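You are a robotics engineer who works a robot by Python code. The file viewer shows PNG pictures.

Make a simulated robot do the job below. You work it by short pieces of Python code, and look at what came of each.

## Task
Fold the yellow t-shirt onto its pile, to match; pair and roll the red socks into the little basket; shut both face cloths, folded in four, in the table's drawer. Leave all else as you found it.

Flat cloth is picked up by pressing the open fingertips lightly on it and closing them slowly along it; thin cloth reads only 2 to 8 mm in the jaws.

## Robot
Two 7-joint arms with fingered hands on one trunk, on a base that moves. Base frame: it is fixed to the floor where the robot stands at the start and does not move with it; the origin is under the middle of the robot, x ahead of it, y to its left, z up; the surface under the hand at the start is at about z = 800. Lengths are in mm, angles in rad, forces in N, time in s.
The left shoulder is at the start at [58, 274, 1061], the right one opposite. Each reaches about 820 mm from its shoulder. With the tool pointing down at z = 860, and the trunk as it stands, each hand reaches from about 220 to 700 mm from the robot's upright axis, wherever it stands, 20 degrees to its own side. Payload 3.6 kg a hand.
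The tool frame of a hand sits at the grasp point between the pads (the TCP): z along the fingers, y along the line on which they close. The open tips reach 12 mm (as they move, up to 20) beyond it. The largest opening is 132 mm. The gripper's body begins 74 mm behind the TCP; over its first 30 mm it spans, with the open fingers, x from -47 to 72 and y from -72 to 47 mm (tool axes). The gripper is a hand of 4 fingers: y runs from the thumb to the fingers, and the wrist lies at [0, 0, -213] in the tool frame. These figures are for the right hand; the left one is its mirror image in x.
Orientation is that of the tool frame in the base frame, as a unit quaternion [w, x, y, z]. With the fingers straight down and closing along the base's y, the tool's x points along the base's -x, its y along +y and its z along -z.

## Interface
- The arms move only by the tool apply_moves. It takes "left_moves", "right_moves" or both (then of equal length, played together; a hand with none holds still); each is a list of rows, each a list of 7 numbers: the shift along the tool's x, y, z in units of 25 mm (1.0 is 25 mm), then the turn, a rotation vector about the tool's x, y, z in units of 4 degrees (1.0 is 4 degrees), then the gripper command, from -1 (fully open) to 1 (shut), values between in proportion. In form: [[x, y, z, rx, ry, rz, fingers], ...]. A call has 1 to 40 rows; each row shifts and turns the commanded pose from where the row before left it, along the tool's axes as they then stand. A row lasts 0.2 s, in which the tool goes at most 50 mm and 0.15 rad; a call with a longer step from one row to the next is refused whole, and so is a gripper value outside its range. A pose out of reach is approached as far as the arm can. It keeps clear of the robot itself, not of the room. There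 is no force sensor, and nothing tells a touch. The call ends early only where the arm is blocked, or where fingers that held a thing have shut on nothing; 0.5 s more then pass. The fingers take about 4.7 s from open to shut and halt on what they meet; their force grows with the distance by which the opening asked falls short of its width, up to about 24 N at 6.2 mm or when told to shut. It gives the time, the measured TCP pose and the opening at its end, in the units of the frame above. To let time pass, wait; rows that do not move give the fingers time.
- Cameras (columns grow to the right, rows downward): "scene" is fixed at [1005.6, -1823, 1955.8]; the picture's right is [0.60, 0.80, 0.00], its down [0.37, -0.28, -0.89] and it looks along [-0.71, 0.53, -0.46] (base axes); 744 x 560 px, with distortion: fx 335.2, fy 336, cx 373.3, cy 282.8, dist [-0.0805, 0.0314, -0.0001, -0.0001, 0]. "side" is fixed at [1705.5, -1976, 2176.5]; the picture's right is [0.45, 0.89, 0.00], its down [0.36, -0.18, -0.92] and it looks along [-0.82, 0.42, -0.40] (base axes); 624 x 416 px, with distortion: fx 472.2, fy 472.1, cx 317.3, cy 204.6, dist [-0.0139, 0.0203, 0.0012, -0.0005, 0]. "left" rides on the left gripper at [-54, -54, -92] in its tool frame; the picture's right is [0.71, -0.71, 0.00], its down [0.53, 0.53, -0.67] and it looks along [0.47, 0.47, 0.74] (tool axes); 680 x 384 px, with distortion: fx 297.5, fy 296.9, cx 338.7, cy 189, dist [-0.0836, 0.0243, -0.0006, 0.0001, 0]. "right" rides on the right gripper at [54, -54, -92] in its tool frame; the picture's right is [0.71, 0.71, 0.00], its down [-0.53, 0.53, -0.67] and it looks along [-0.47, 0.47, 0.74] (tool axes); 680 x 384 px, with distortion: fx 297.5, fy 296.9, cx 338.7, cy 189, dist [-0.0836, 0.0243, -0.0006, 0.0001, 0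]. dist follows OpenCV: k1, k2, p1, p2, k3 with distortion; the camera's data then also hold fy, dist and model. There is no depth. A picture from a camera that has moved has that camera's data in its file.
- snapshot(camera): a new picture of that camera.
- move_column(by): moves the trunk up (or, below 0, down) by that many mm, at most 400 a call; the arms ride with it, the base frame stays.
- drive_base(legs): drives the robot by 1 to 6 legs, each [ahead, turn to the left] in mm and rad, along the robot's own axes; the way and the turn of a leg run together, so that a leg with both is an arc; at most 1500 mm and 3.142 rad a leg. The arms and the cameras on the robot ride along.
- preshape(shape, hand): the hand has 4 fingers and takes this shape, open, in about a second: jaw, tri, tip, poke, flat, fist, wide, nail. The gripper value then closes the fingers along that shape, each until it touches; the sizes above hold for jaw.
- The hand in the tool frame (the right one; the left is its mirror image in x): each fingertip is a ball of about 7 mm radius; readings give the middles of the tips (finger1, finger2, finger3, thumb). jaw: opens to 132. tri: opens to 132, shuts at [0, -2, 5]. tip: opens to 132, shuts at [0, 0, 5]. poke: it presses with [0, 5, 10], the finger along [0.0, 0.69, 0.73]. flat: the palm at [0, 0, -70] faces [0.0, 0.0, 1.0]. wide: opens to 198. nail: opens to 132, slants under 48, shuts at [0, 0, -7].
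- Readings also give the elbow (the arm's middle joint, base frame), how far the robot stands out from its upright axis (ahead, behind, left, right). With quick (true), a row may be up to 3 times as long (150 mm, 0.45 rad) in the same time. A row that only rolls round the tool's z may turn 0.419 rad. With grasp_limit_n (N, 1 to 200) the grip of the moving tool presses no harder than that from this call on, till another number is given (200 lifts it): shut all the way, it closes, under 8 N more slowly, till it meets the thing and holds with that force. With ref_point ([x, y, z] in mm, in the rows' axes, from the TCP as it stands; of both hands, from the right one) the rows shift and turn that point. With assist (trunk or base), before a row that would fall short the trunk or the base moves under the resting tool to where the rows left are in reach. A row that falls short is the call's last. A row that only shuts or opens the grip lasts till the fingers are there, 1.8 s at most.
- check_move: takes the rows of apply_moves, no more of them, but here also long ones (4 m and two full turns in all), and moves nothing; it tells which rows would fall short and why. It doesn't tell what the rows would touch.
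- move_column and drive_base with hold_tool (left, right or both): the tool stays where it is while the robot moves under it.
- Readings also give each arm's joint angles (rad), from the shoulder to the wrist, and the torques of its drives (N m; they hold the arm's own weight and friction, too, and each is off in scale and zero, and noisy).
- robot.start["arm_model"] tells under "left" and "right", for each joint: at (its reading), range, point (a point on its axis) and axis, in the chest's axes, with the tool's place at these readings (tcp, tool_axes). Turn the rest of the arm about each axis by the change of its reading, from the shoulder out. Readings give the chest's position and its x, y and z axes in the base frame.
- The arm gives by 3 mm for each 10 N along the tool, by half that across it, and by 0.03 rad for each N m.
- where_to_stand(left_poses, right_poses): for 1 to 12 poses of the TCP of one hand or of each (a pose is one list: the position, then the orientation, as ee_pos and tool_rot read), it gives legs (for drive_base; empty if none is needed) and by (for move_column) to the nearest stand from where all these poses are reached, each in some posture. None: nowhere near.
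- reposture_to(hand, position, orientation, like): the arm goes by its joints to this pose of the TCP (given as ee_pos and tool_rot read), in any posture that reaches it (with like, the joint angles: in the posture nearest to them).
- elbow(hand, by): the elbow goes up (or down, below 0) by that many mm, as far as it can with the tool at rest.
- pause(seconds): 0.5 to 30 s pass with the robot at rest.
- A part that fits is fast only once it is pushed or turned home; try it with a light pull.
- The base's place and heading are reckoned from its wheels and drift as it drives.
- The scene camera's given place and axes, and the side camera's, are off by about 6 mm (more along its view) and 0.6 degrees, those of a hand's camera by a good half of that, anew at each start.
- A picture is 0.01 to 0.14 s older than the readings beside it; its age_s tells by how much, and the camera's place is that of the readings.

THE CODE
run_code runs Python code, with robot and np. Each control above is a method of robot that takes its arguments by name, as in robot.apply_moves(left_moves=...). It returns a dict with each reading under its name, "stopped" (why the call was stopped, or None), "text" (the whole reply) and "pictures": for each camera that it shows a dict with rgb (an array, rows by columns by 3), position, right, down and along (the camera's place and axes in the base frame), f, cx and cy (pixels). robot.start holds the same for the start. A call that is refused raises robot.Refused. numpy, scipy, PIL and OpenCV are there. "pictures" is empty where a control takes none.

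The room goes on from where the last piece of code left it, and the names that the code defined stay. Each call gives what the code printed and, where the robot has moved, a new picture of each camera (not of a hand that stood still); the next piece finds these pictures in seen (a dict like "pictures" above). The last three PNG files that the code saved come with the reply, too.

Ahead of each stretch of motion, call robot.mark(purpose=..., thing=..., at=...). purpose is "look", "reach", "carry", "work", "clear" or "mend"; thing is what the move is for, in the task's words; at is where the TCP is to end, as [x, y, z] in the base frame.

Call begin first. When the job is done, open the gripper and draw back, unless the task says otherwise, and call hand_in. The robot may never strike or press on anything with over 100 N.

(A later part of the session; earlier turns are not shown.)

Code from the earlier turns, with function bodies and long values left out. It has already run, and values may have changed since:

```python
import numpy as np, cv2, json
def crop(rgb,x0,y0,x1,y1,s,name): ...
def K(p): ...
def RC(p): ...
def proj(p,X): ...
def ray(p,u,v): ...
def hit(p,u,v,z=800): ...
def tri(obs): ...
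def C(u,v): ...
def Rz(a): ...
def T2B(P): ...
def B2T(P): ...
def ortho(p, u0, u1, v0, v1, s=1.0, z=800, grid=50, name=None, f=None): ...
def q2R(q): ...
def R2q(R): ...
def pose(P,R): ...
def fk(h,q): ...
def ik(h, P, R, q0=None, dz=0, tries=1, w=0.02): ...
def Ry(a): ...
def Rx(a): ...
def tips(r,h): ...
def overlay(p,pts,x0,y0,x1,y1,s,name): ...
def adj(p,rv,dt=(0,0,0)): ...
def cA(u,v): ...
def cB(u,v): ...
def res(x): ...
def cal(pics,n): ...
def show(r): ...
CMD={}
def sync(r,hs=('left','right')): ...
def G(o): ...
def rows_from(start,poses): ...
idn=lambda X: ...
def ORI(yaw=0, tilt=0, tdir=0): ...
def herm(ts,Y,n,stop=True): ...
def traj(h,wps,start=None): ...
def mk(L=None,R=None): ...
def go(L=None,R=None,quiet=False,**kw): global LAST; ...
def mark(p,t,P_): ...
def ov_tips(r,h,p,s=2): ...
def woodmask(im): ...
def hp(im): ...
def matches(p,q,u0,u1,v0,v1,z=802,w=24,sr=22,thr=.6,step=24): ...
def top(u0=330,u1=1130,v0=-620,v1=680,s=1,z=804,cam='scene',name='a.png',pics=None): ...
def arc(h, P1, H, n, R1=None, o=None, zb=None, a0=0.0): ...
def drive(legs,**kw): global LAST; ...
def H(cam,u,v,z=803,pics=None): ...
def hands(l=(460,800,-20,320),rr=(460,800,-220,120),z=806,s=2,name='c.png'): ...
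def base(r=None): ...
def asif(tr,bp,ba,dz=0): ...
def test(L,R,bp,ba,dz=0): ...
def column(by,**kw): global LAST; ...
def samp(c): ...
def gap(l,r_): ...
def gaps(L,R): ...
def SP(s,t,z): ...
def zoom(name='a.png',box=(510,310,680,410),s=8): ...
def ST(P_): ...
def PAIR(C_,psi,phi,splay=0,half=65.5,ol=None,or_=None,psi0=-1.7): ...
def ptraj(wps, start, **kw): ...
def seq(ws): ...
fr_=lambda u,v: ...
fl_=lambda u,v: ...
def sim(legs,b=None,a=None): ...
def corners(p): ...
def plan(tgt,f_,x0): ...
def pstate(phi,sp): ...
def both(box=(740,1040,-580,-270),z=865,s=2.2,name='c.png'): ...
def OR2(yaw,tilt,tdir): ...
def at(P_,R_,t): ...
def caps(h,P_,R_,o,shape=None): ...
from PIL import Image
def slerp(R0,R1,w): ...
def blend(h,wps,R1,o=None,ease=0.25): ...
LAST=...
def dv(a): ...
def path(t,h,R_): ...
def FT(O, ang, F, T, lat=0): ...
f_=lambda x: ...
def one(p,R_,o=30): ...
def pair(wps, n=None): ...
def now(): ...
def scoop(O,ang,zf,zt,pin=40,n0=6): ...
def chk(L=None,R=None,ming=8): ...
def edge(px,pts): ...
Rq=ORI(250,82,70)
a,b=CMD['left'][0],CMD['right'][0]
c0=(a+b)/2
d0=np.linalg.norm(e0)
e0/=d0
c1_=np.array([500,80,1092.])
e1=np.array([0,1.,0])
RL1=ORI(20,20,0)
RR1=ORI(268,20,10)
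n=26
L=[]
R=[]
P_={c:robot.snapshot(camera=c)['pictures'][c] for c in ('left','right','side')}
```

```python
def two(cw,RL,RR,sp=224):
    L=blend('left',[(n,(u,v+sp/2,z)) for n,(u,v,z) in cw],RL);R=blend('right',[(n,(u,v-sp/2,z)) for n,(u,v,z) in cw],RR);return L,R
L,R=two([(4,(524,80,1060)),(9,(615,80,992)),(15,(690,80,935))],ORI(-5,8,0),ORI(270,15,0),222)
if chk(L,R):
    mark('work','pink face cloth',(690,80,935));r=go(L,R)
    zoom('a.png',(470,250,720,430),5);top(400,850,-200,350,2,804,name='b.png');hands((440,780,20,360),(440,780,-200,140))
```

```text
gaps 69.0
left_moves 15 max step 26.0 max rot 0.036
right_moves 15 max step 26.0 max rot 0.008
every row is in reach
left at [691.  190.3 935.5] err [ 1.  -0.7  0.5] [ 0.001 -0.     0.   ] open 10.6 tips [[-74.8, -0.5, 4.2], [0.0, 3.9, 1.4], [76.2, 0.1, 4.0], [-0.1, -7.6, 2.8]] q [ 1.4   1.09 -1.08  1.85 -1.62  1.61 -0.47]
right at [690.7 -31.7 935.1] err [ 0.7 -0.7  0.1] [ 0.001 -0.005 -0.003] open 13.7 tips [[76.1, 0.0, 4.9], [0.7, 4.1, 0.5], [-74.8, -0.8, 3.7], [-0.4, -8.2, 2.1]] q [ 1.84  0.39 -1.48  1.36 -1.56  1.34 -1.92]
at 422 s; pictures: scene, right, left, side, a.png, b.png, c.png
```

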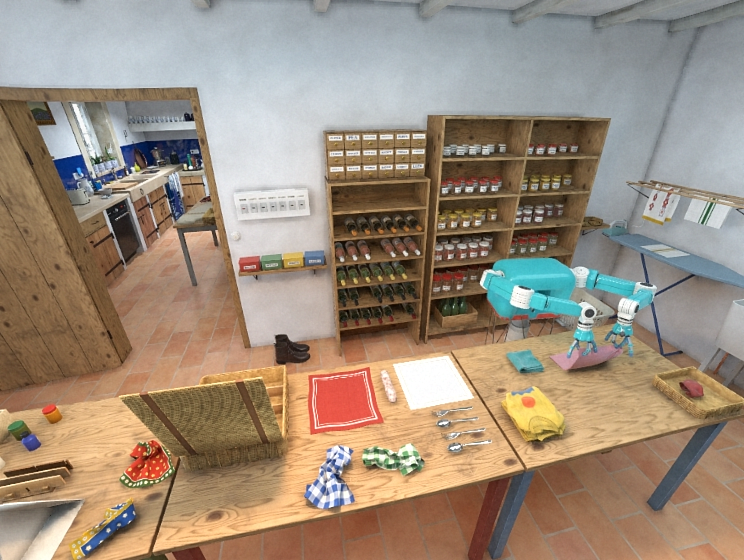

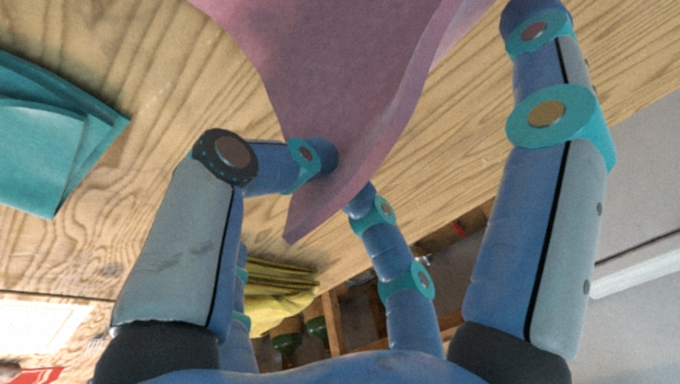

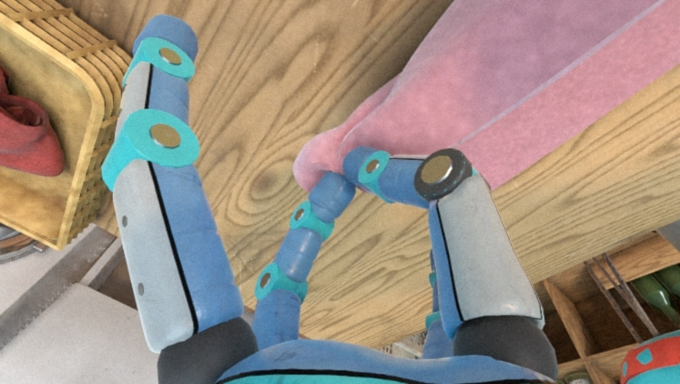

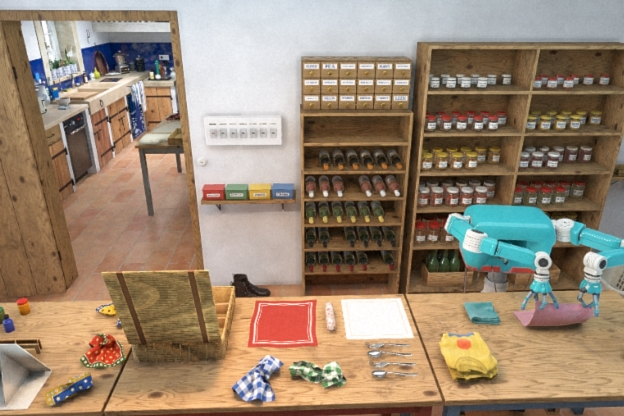

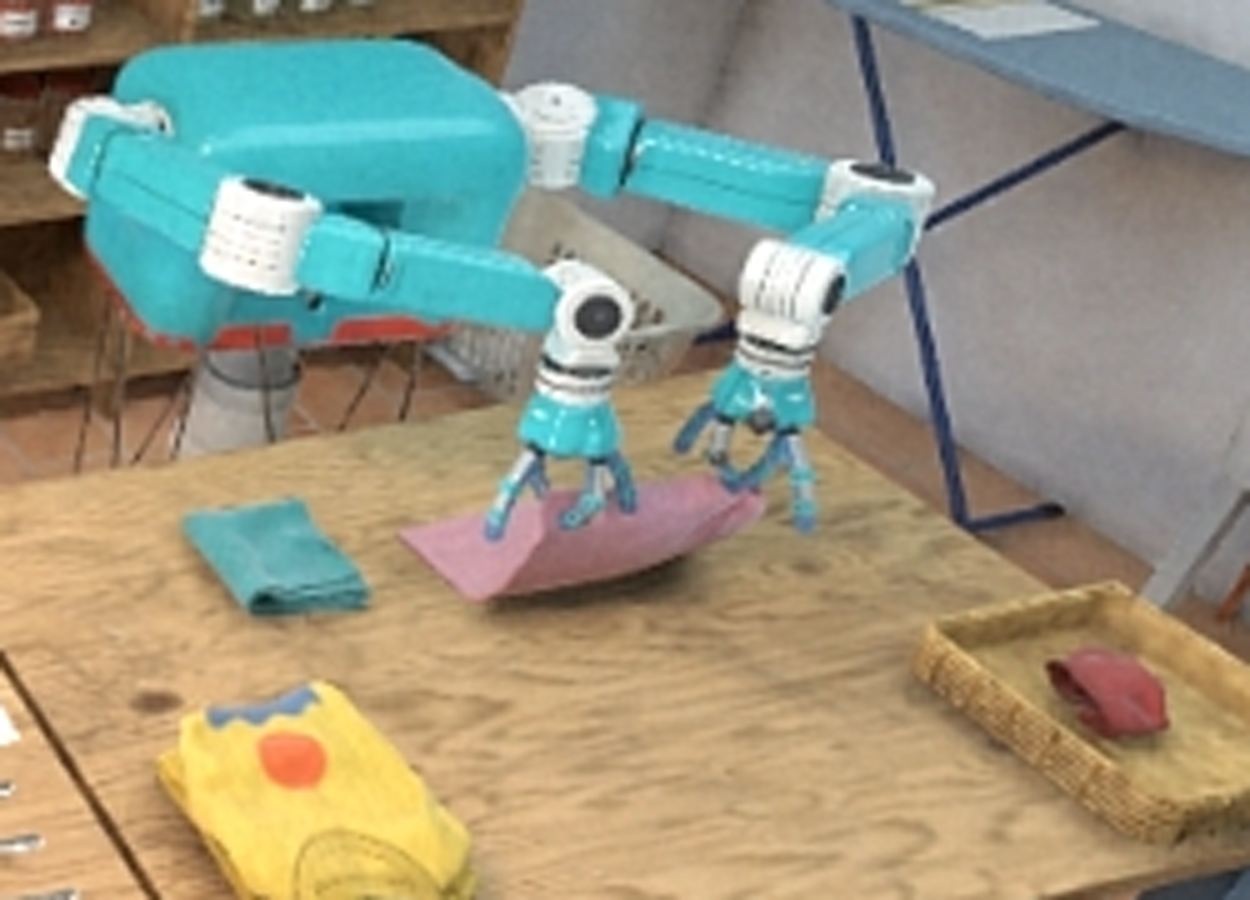

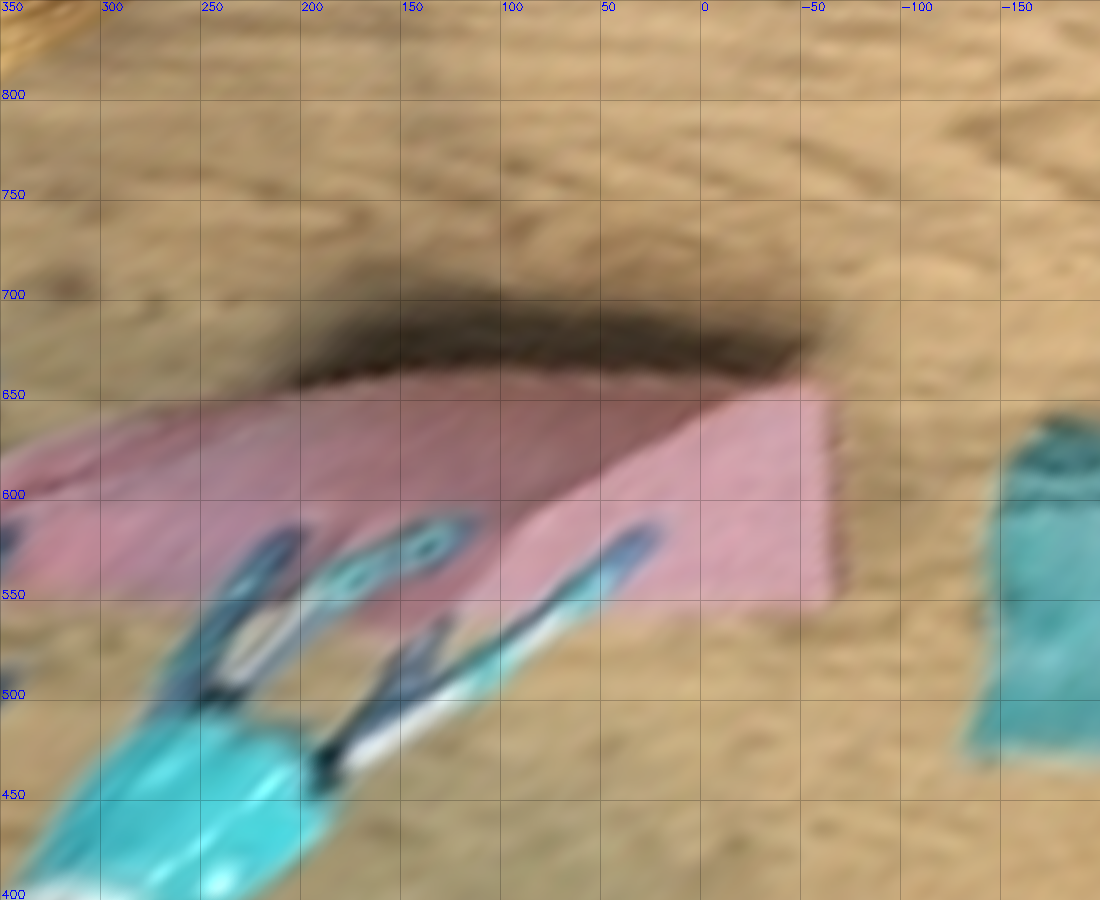

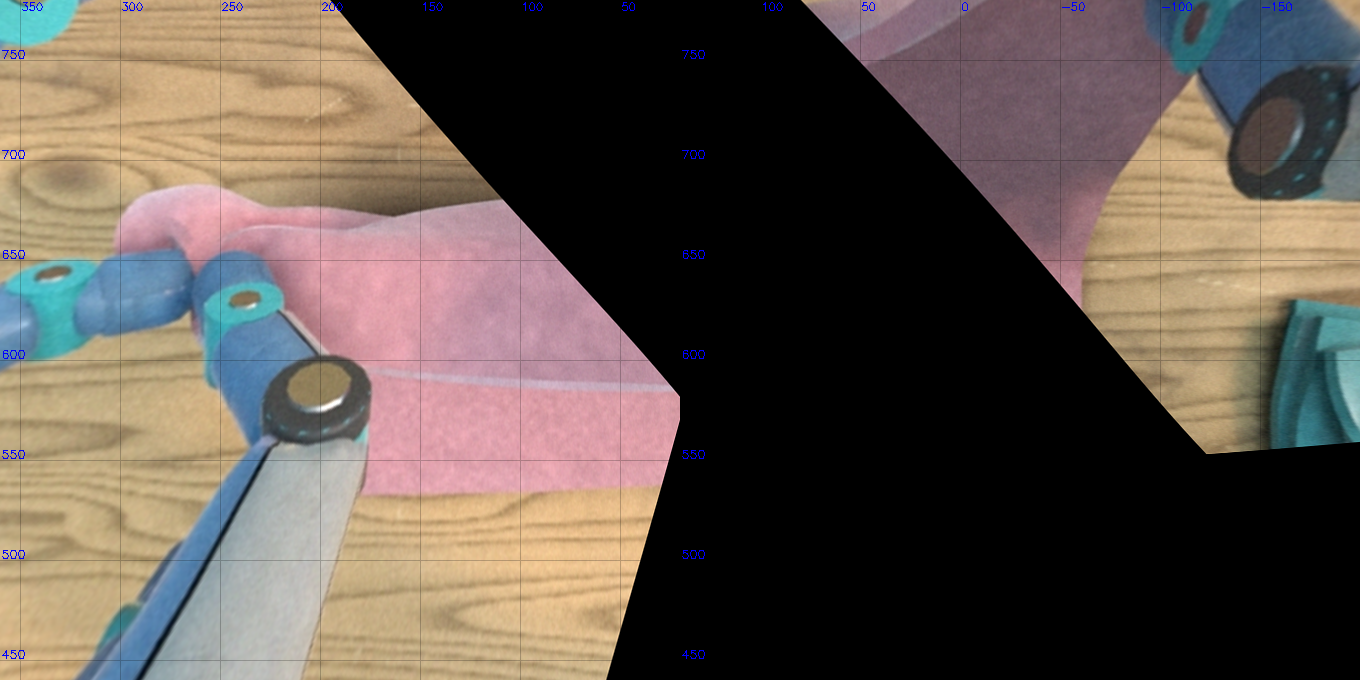

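```python
L=blend('left',[(4,(650,188,908)),(10,(582,183,858))],ORI(-38,0,0));R=blend('right',[(4,(655,-35,908)),(10,(592,-40,858))],ORI(271,26,1))
if chk(L,R):
    mark('work','pink face cloth',(587,72,858));r=go(L,R)
    zoom('a.png',(500,280,680,400),7);top(400,850,-200,350,2,804,name='b.png');hands((440,780,20,360),(440,780,-200,140))
```

```text
gaps 63.0
left_moves 10 max step 18.6 max rot 0.066
right_moves 10 max step 17.7 max rot 0.022
every row is in reach
left at [582.6 182.3 858. ] err [ 0.6 -0.7  0. ] [-0.     0.    -0.004] open 10.6 tips [[-74.8, -0.5, 4.2], [0.0, 3.9, 1.4], [76.2, 0.1, 4.0], [-0.1, -7.6, 2.8]] q [ 1.23  1.11 -1.14  2.17 -1.64  1.55 -0.79]
right at [592.  -40.3 857.8] err [ 0.  -0.3 -0.2] [-0.001  0.004 -0.001] open 13.7 tips [[76.1, 0.0, 4.9], [0.7, 4.1, 0.5], [-74.8, -0.8, 3.7], [-0.4, -8.2, 2.1]] q [ 1.78  0.46 -1.63  1.94 -1.98  1.27 -1.32]
at 425 s; pictures: scene, right, left, side, a.png, b.png, c.png
```

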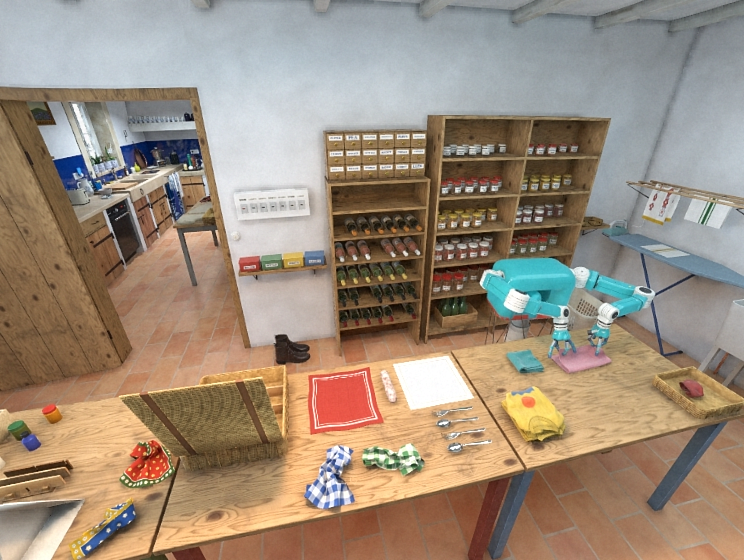

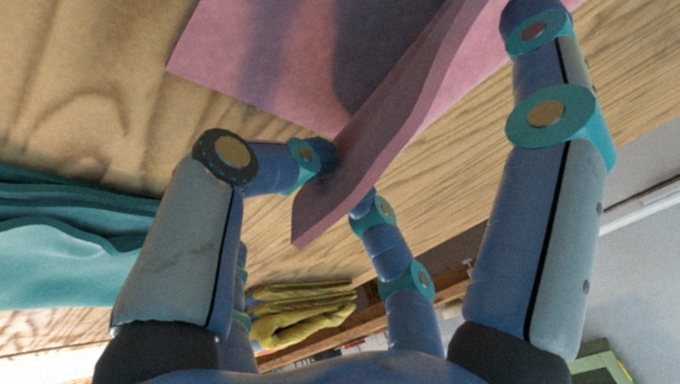

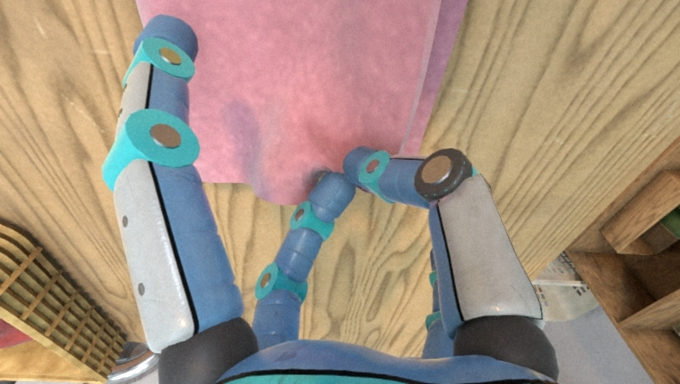

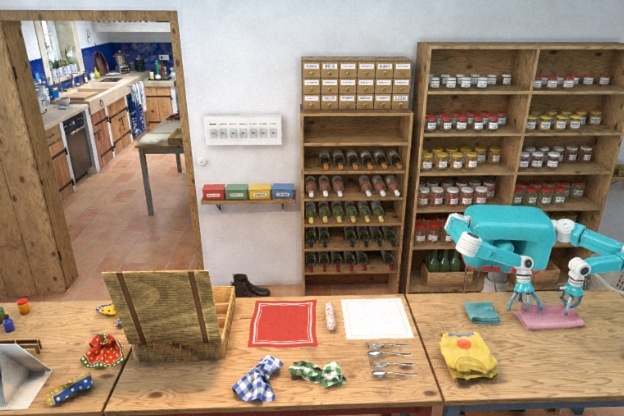

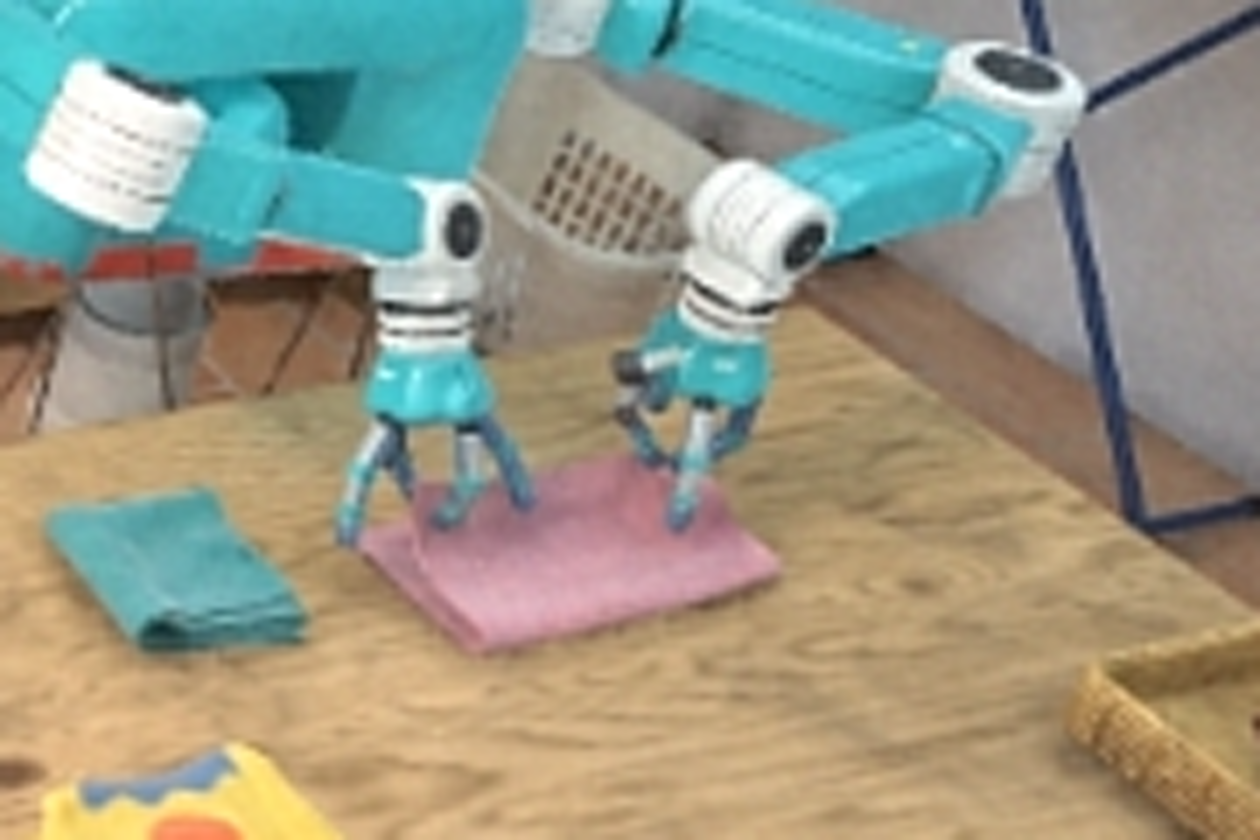

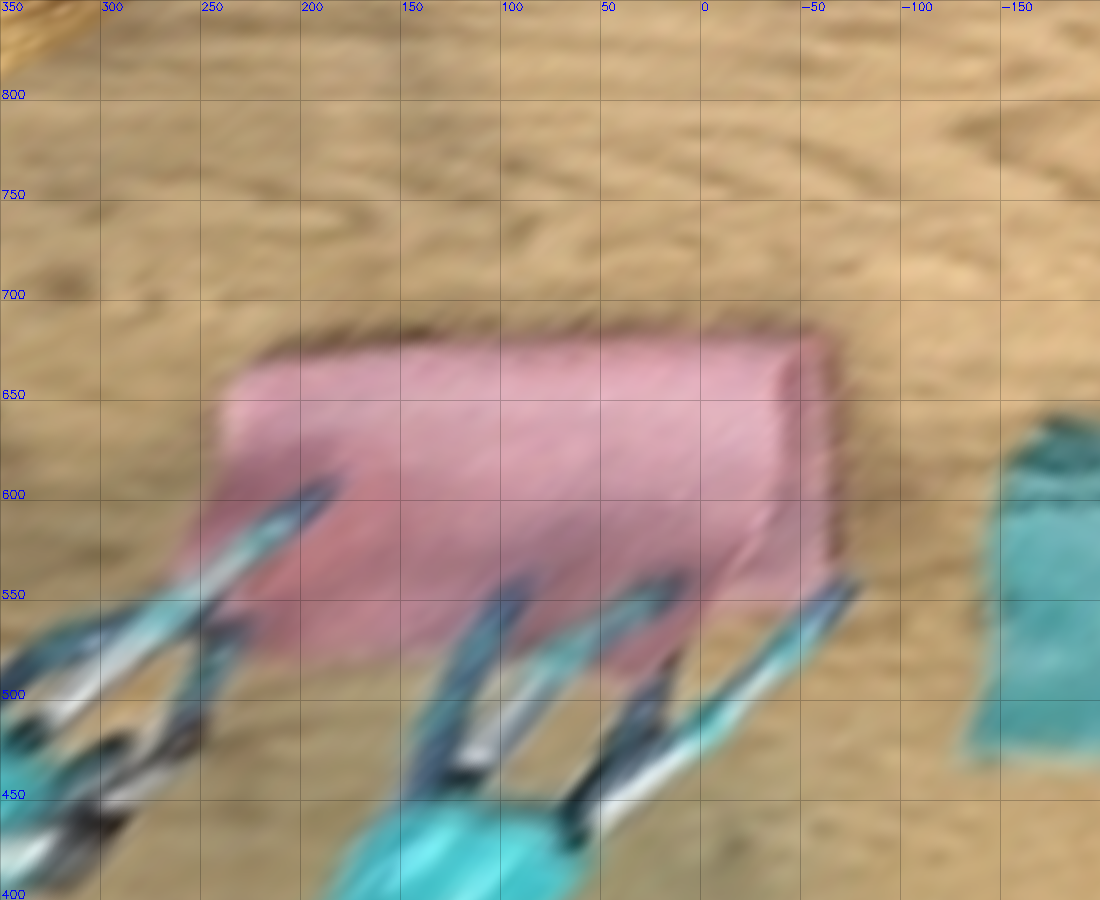

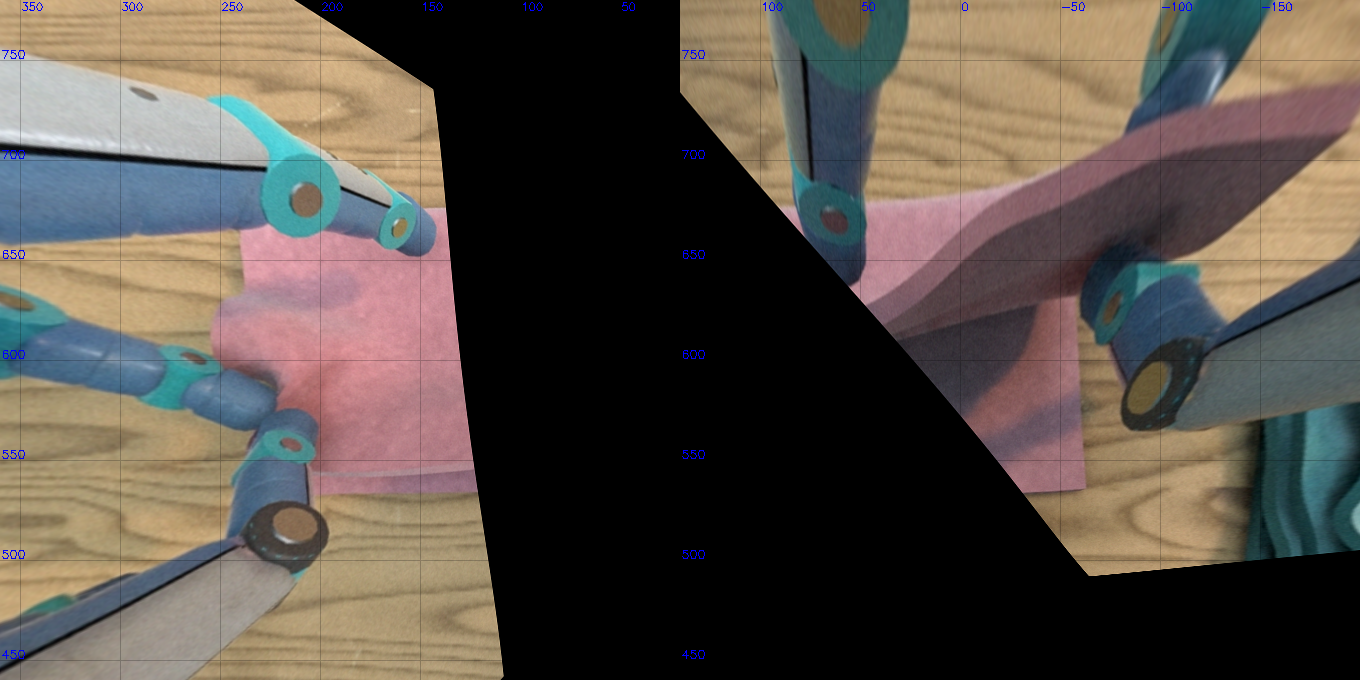

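```python
L=blend('left',[(6,(557,183,820))],ORI(-43,0,0));R=blend('right',[(6,(560,-41,820))],ORI(271,32,1))
if chk(L,R):
    mark('work','pink face cloth',(558,71,820));r=go(L,R)
    zoom('a.png',(500,280,680,400),7);hands((480,720,60,300),(480,720,-160,80),z=808,s=3)
```

```text
gaps 63.0
left_moves 6 max step 11.0 max rot 0.016
right_moves 6 max step 12.0 max rot 0.019
every row is in reach
left at [558.1 182.7 820.2] err [ 1.1 -0.3  0.2] [0.    0.002 0.001] open 10.1 tips [[-74.8, -0.5, 4.2], [0.4, 6.2, 1.8], [76.2, 0.1, 4.0], [-0.1, -7.6, 2.8]] q [ 1.17  1.09 -1.21  2.24 -1.75  1.49 -0.81]
right at [560.1 -41.6 820.1] err [ 0.1 -0.6  0.1] [0.002 0.002 0.   ] open 13.7 tips [[76.1, 0.0, 4.9], [0.7, 4.1, 0.5], [-74.8, -0.8, 3.7], [-0.4, -8.2, 2.1]] q [ 1.73  0.39 -1.73  2.07 -2.23  1.34 -1.08]
at 427 s; pictures: scene, right, left, side, a.png, c.png
```

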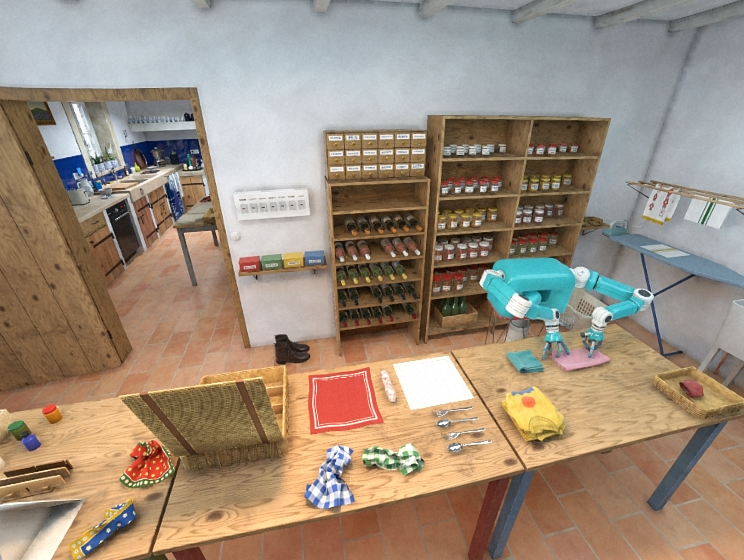

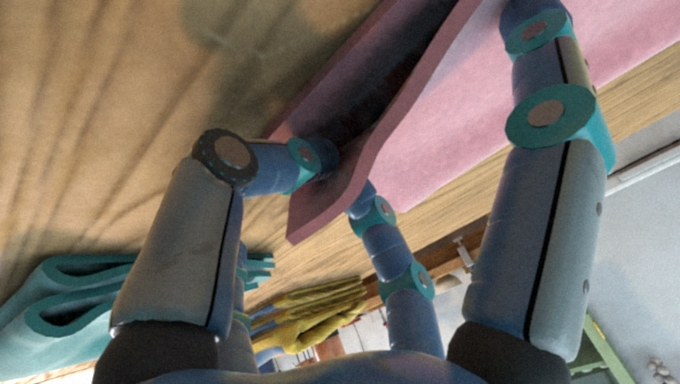

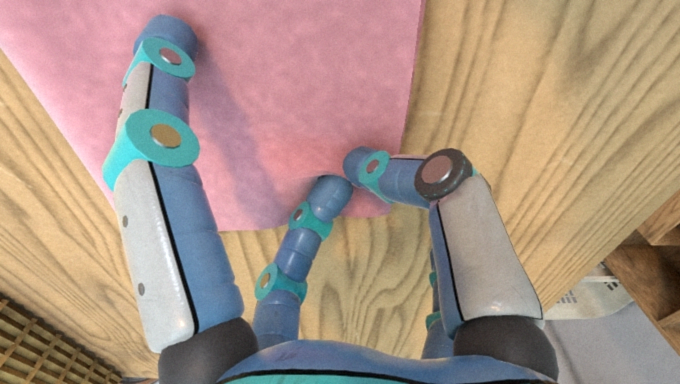

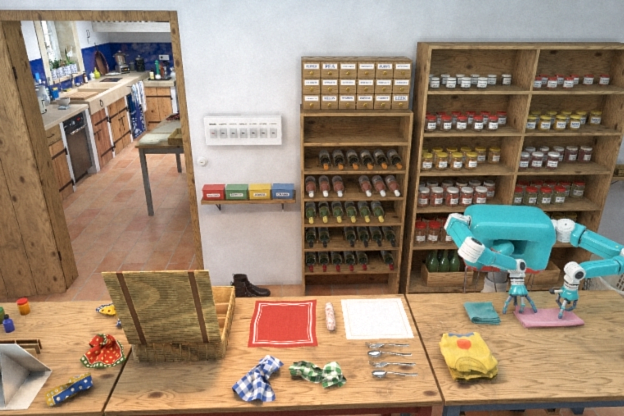

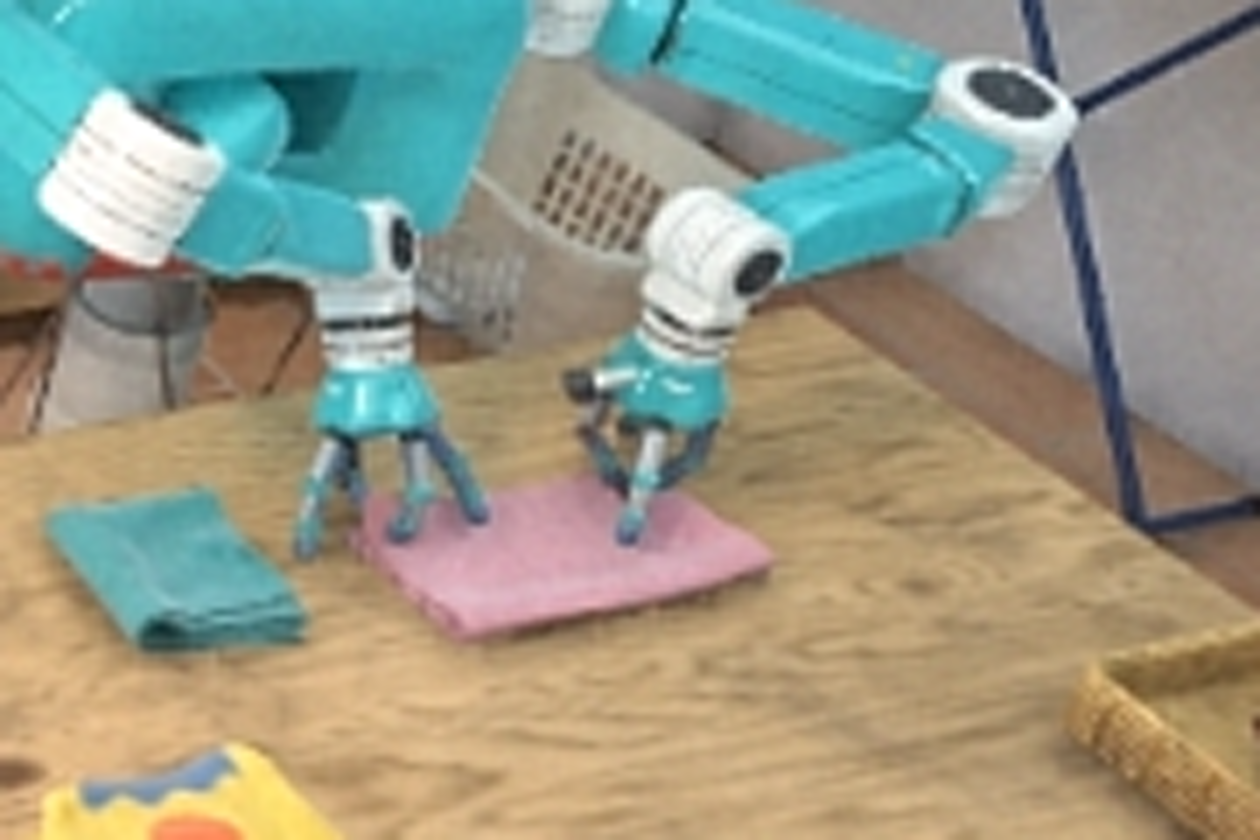

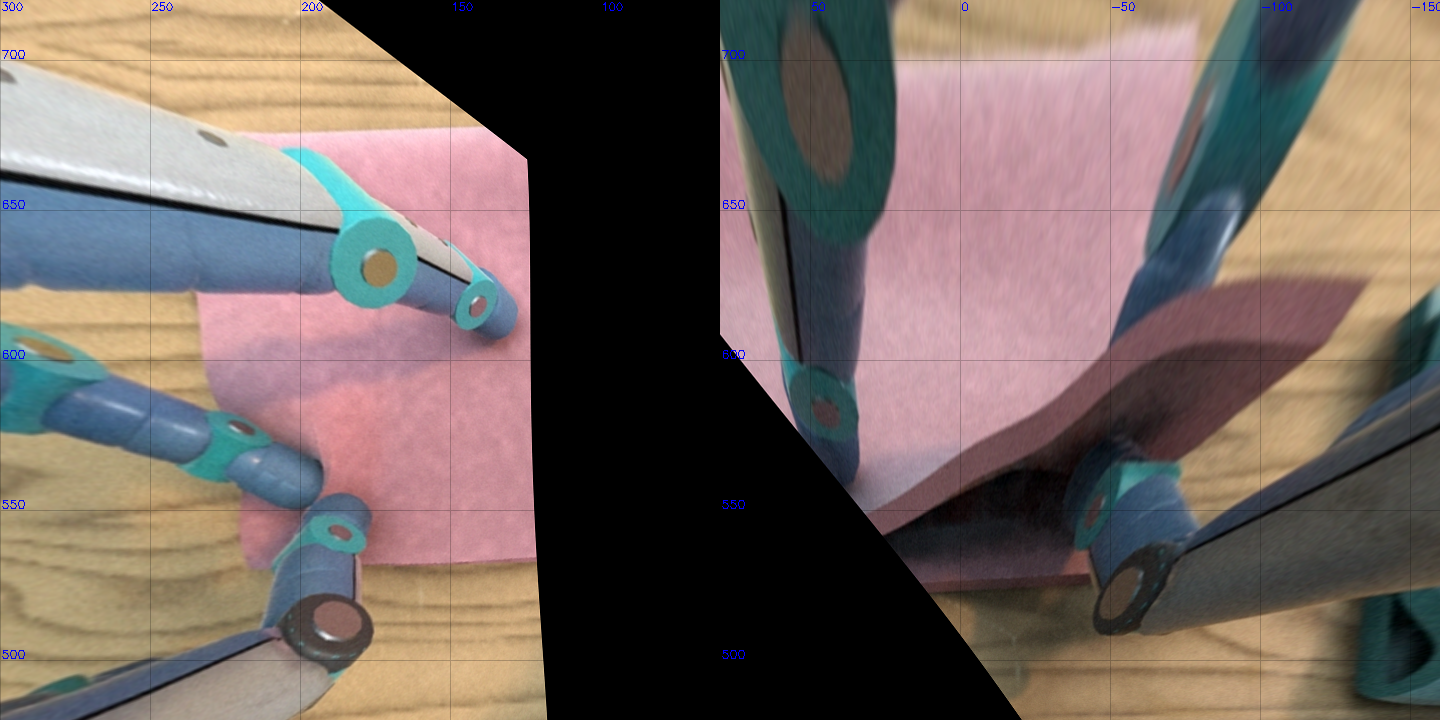

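```python
O=(560,-42)
R=traj('right',[(3,*FT(O,181,(-1,818),(22,813.5))),(7,*FT(O,181,(3,814),(44,813.5))),(10,(533,-48,850),ORI(271,3,0),32),(18,(480,-190,940),ORI(255,12,0),50)])
L=traj('left',[(3,(558,184,840),ORI(-43,0,0),0),(8,(580,205,868),ORI(-22,0,0),22),(14,(602,222,870),ORI(0,0,0),44)])
if chk(L,R):
    mark('clear','pink face cloth',(480,-190,940));r=go(L,R)
    zoom('a.png',(500,280,680,400),7);top(400,850,-200,350,2,806,name='b.png');hands((480,720,60,300),(480,720,-160,80),z=808,s=3)
```

```text
gaps 67.0
left_moves 18 max step 10.1 max rot 0.096
right_moves 18 max step 30.9 max rot 0.161
every row is in reach
TOO FAST/LONG
at 427 s; pictures: scene, side
```

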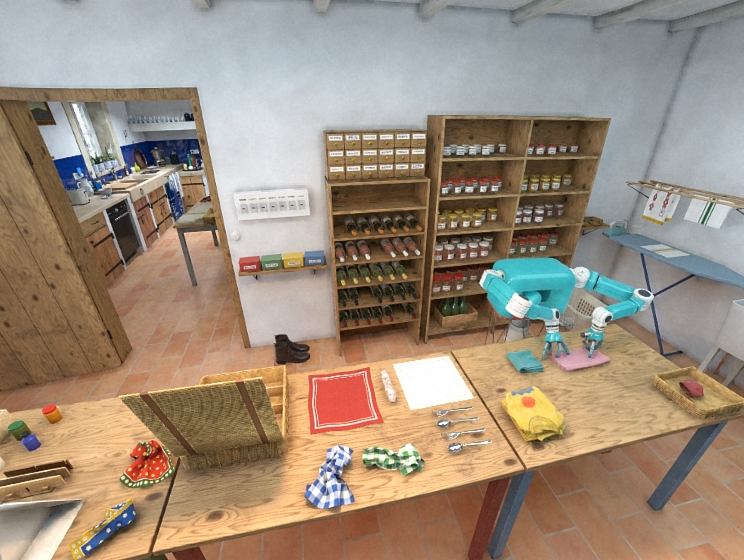

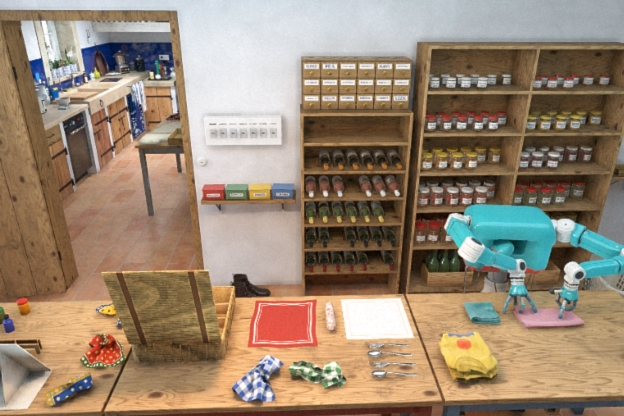

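```python
R=traj('right',[(4,*FT(O,181,(-1,818),(22,813.5))),(8,*FT(O,181,(3,814),(44,813.5))),(11,(533,-48,850),ORI(271,3,0),32),(19,(470,-215,940),ORI(270,15,0),50)])
if chk(L,R):
    mark('clear','pink face cloth',(470,-215,940));r=go(L,R)
    zoom('a.png',(500,280,680,400),7);top(400,850,-200,350,2,806,name='b.png');hands((480,720,60,300),(440,680,-350,-110),z=808,s=3)
```

```text
gaps 67.0
left_moves 19 max step 10.1 max rot 0.096
right_moves 19 max step 35.4 max rot 0.122
right hand would fall short: row 19 (row 19: joint 4, 6 at its end (1 is at the shoulder); short by 3.0 mm and 0.0 rad; another posture of the arm reaches the last pose; with assist the robot looks for a place from which the rows are in reach)
at 427 s; pictures: scene, side
```

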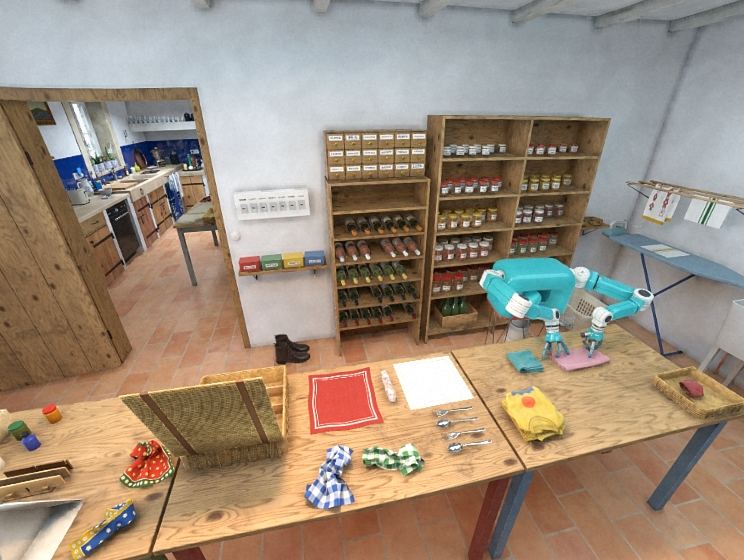

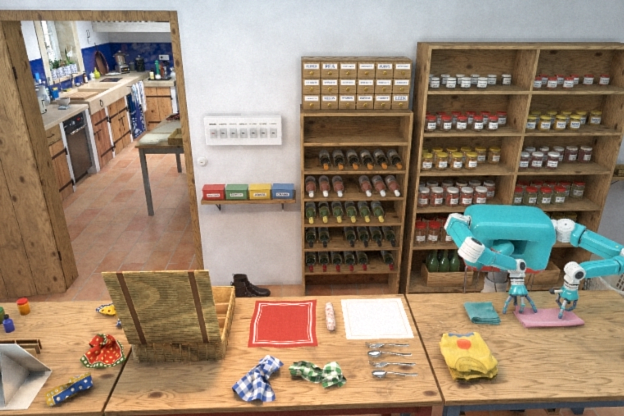

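```python
R=traj('right',[(4,*FT(O,181,(-1,818),(22,813.5))),(8,*FT(O,181,(3,814),(44,813.5))),(11,(536,-48,850),ORI(271,3,0),32),(20,(540,-255,925),ORI(270,15,0),50)])
if chk(L,R):
    mark('clear','pink face cloth',(540,-255,925));r=go(L,R)
    zoom('a.png',(500,280,680,400),7);top(400,850,-200,350,2,806,name='b.png');hands((480,720,60,300),(440,680,-350,-110),z=808,s=3)
```

```text
gaps 67.0
left_moves 20 max step 10.1 max rot 0.096
right_moves 20 max step 35.1 max rot 0.122
every row is in reach
left at [602.1 222.  870.3] err [ 0.1 -0.   0.3] [0.004 0.001 0.   ] open 43.4 tips [[-94.4, 0.0, -8.2], [-0.4, 28.0, 5.0], [95.8, -0.2, -8.4], [0.7, -29.2, 5.3]] q [ 1.22  1.22 -1.11  2.13 -1.59  1.53 -0.27]
right at [ 540.  -254.7  925.3] err [0.  0.3 0.3] [ 0.002 -0.    -0.001] open 49.0 tips [[94.3, -0.6, -9.2], [-0.9, 31.2, 4.9], [-95.3, 0.3, -9.7], [0.1, -31.2, 5.4]] q [ 1.74  1.25 -1.54  2.32 -1.64  1.25 -1.82]
at 431 s; pictures: scene, right, left, side, a.png, b.png, c.png
```

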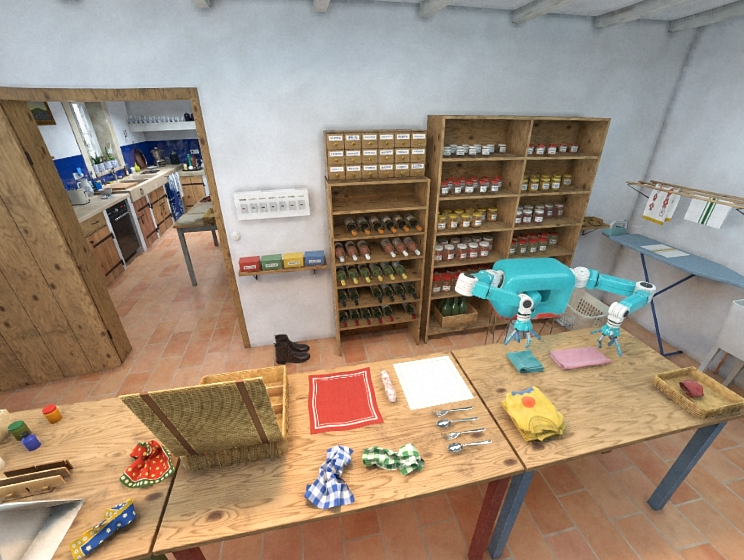

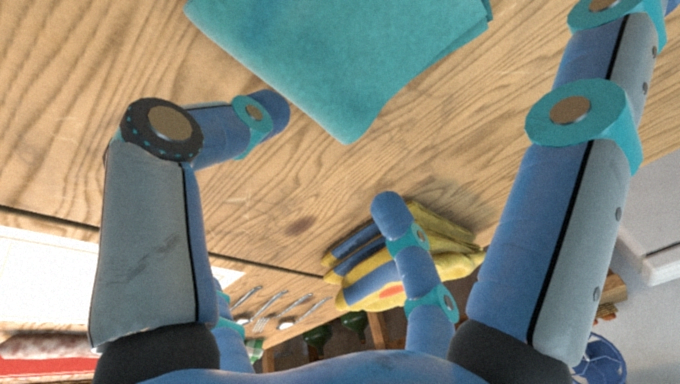

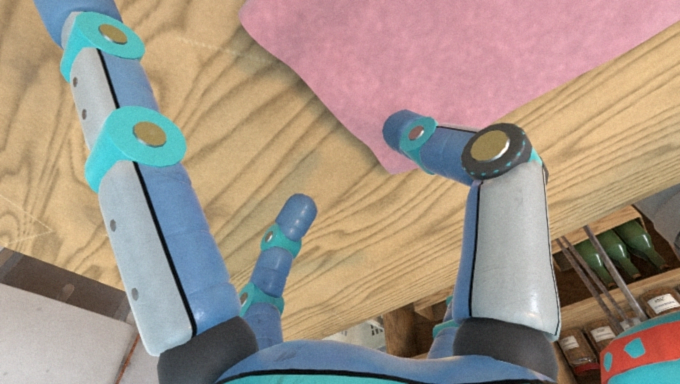

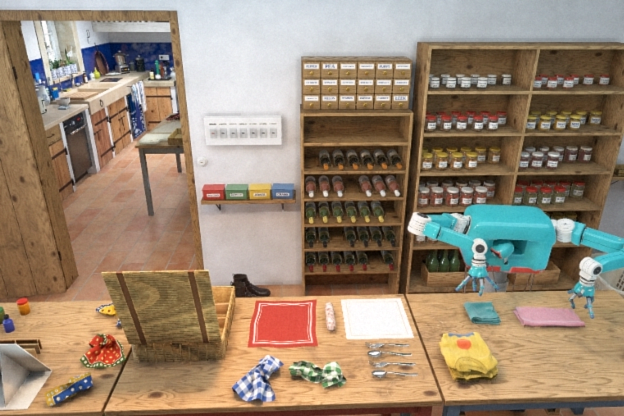

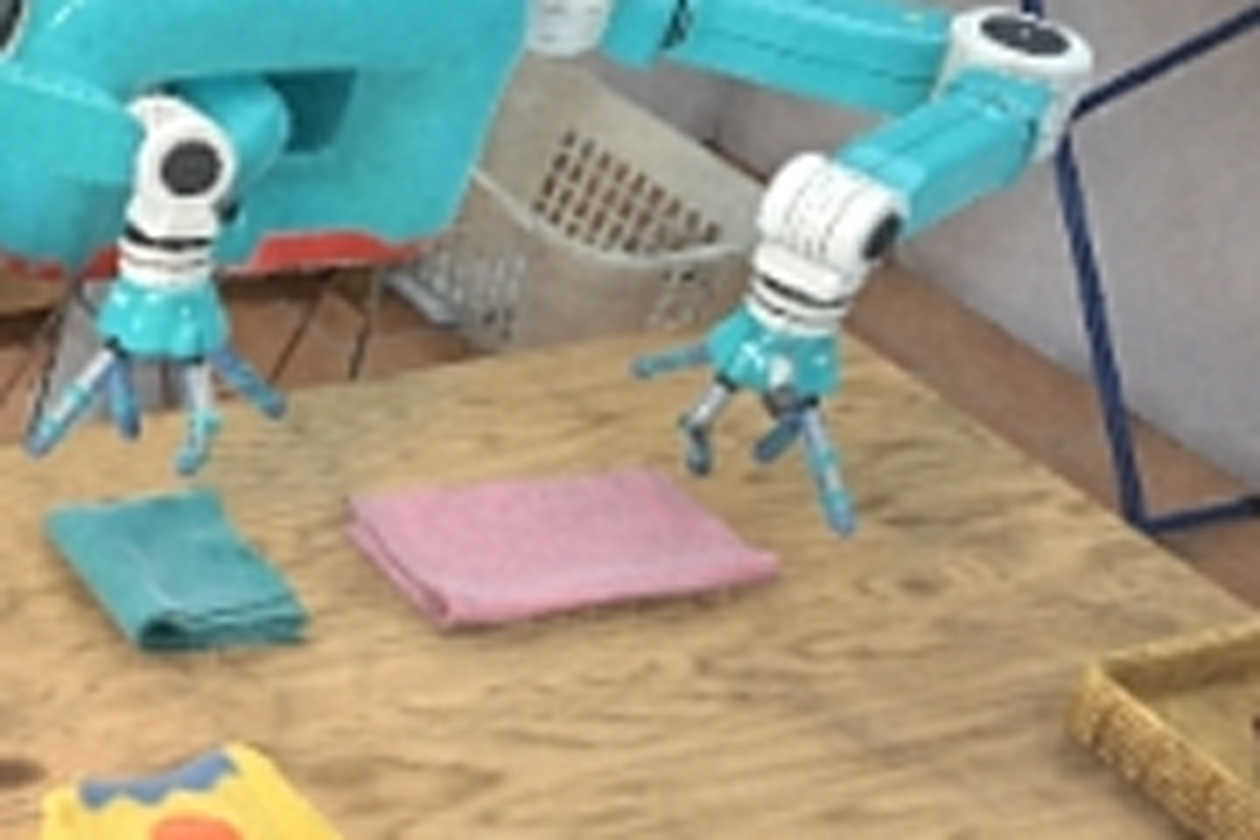

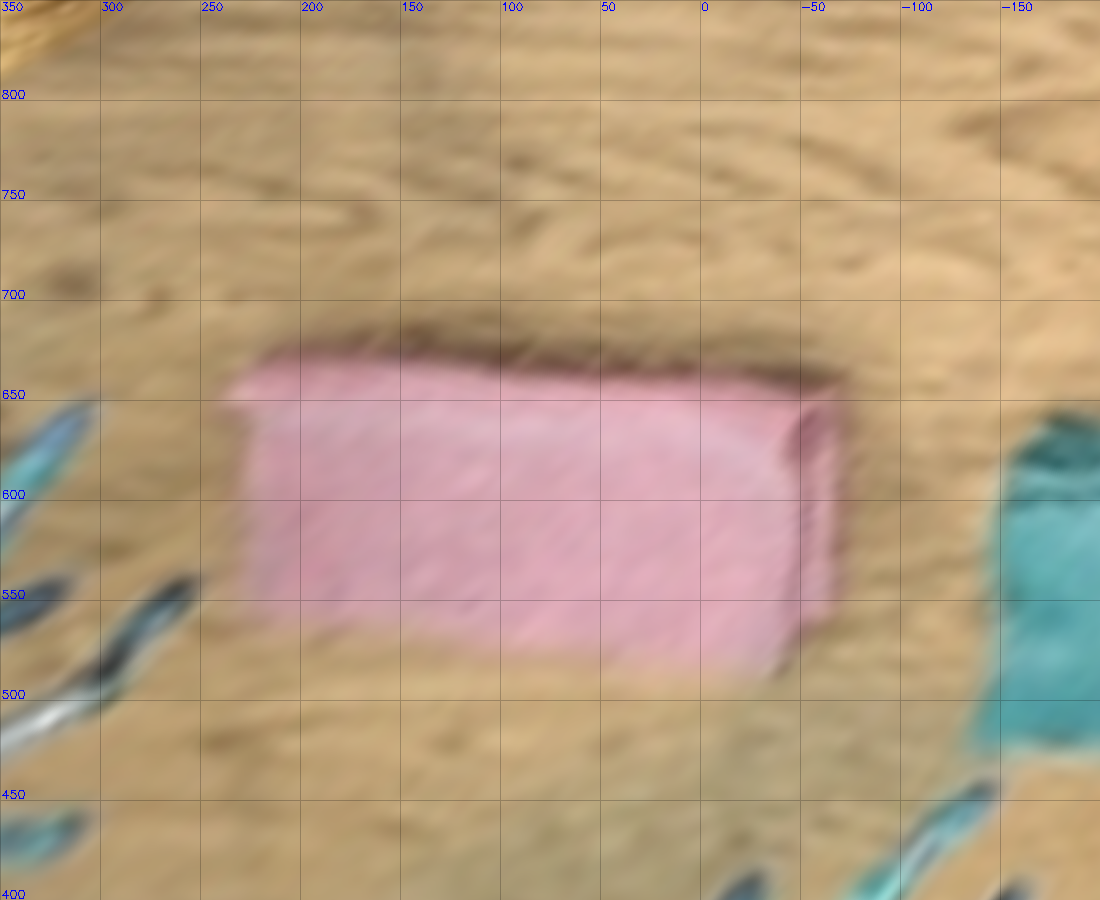

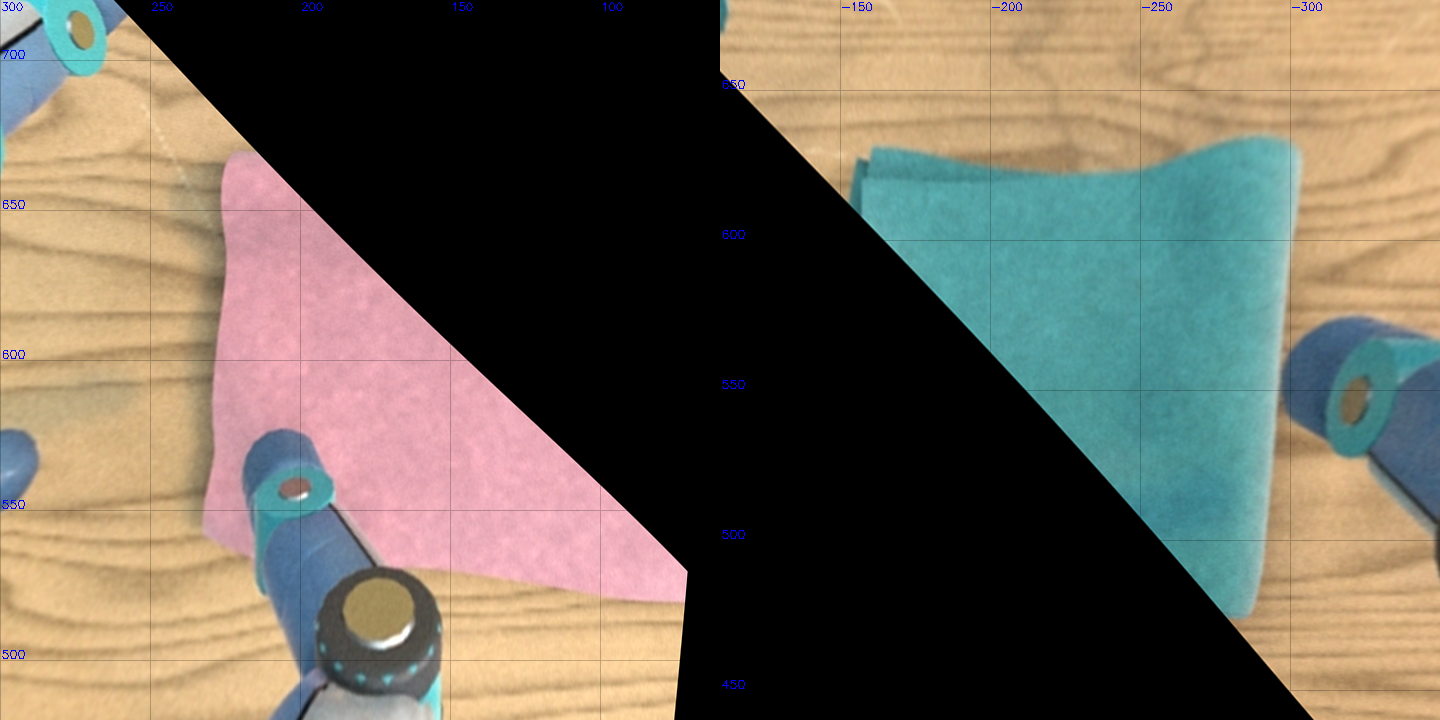

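```python
O=(602,222);A=267
w=[(4,*FT(O,A,(-17,826),(44,832))),(7,*FT(O,A,(-17,803.5),(44,808))),(8,None,None,None),(12,*FT(O,A,(4,804),(44,808))),(15,*FT(O,A,(17,810),(44,809))),(19,*FT(O,A,(30,810),(43,811))[:2],0),(21,None,None,0)]
L=traj('left',w)
if chk(L,None):
    mark('reach','pink face cloth',L[-1][0]);r=go(L,None,grasp_limit_n=20)
    zoom('a.png',(500,280,680,400),7)
```

```text
gaps 281.0
left_moves 21 max step 12.7 max rot 0.066
every row is in reach
left at [600.8 185.3 815.8] err [ 0.7 -0.6  0.3] [ 0.002  0.003 -0.003] open 13.2 tips [[-77.1, -0.1, 3.8], [0.4, 6.5, 0.4], [76.3, -0.2, 4.0], [0.0, -9.0, 3.1]] q [ 1.12  1.1  -1.15  2.08 -1.71  1.42 -0.3 ]
at 436 s; pictures: scene, left, side, a.png
```

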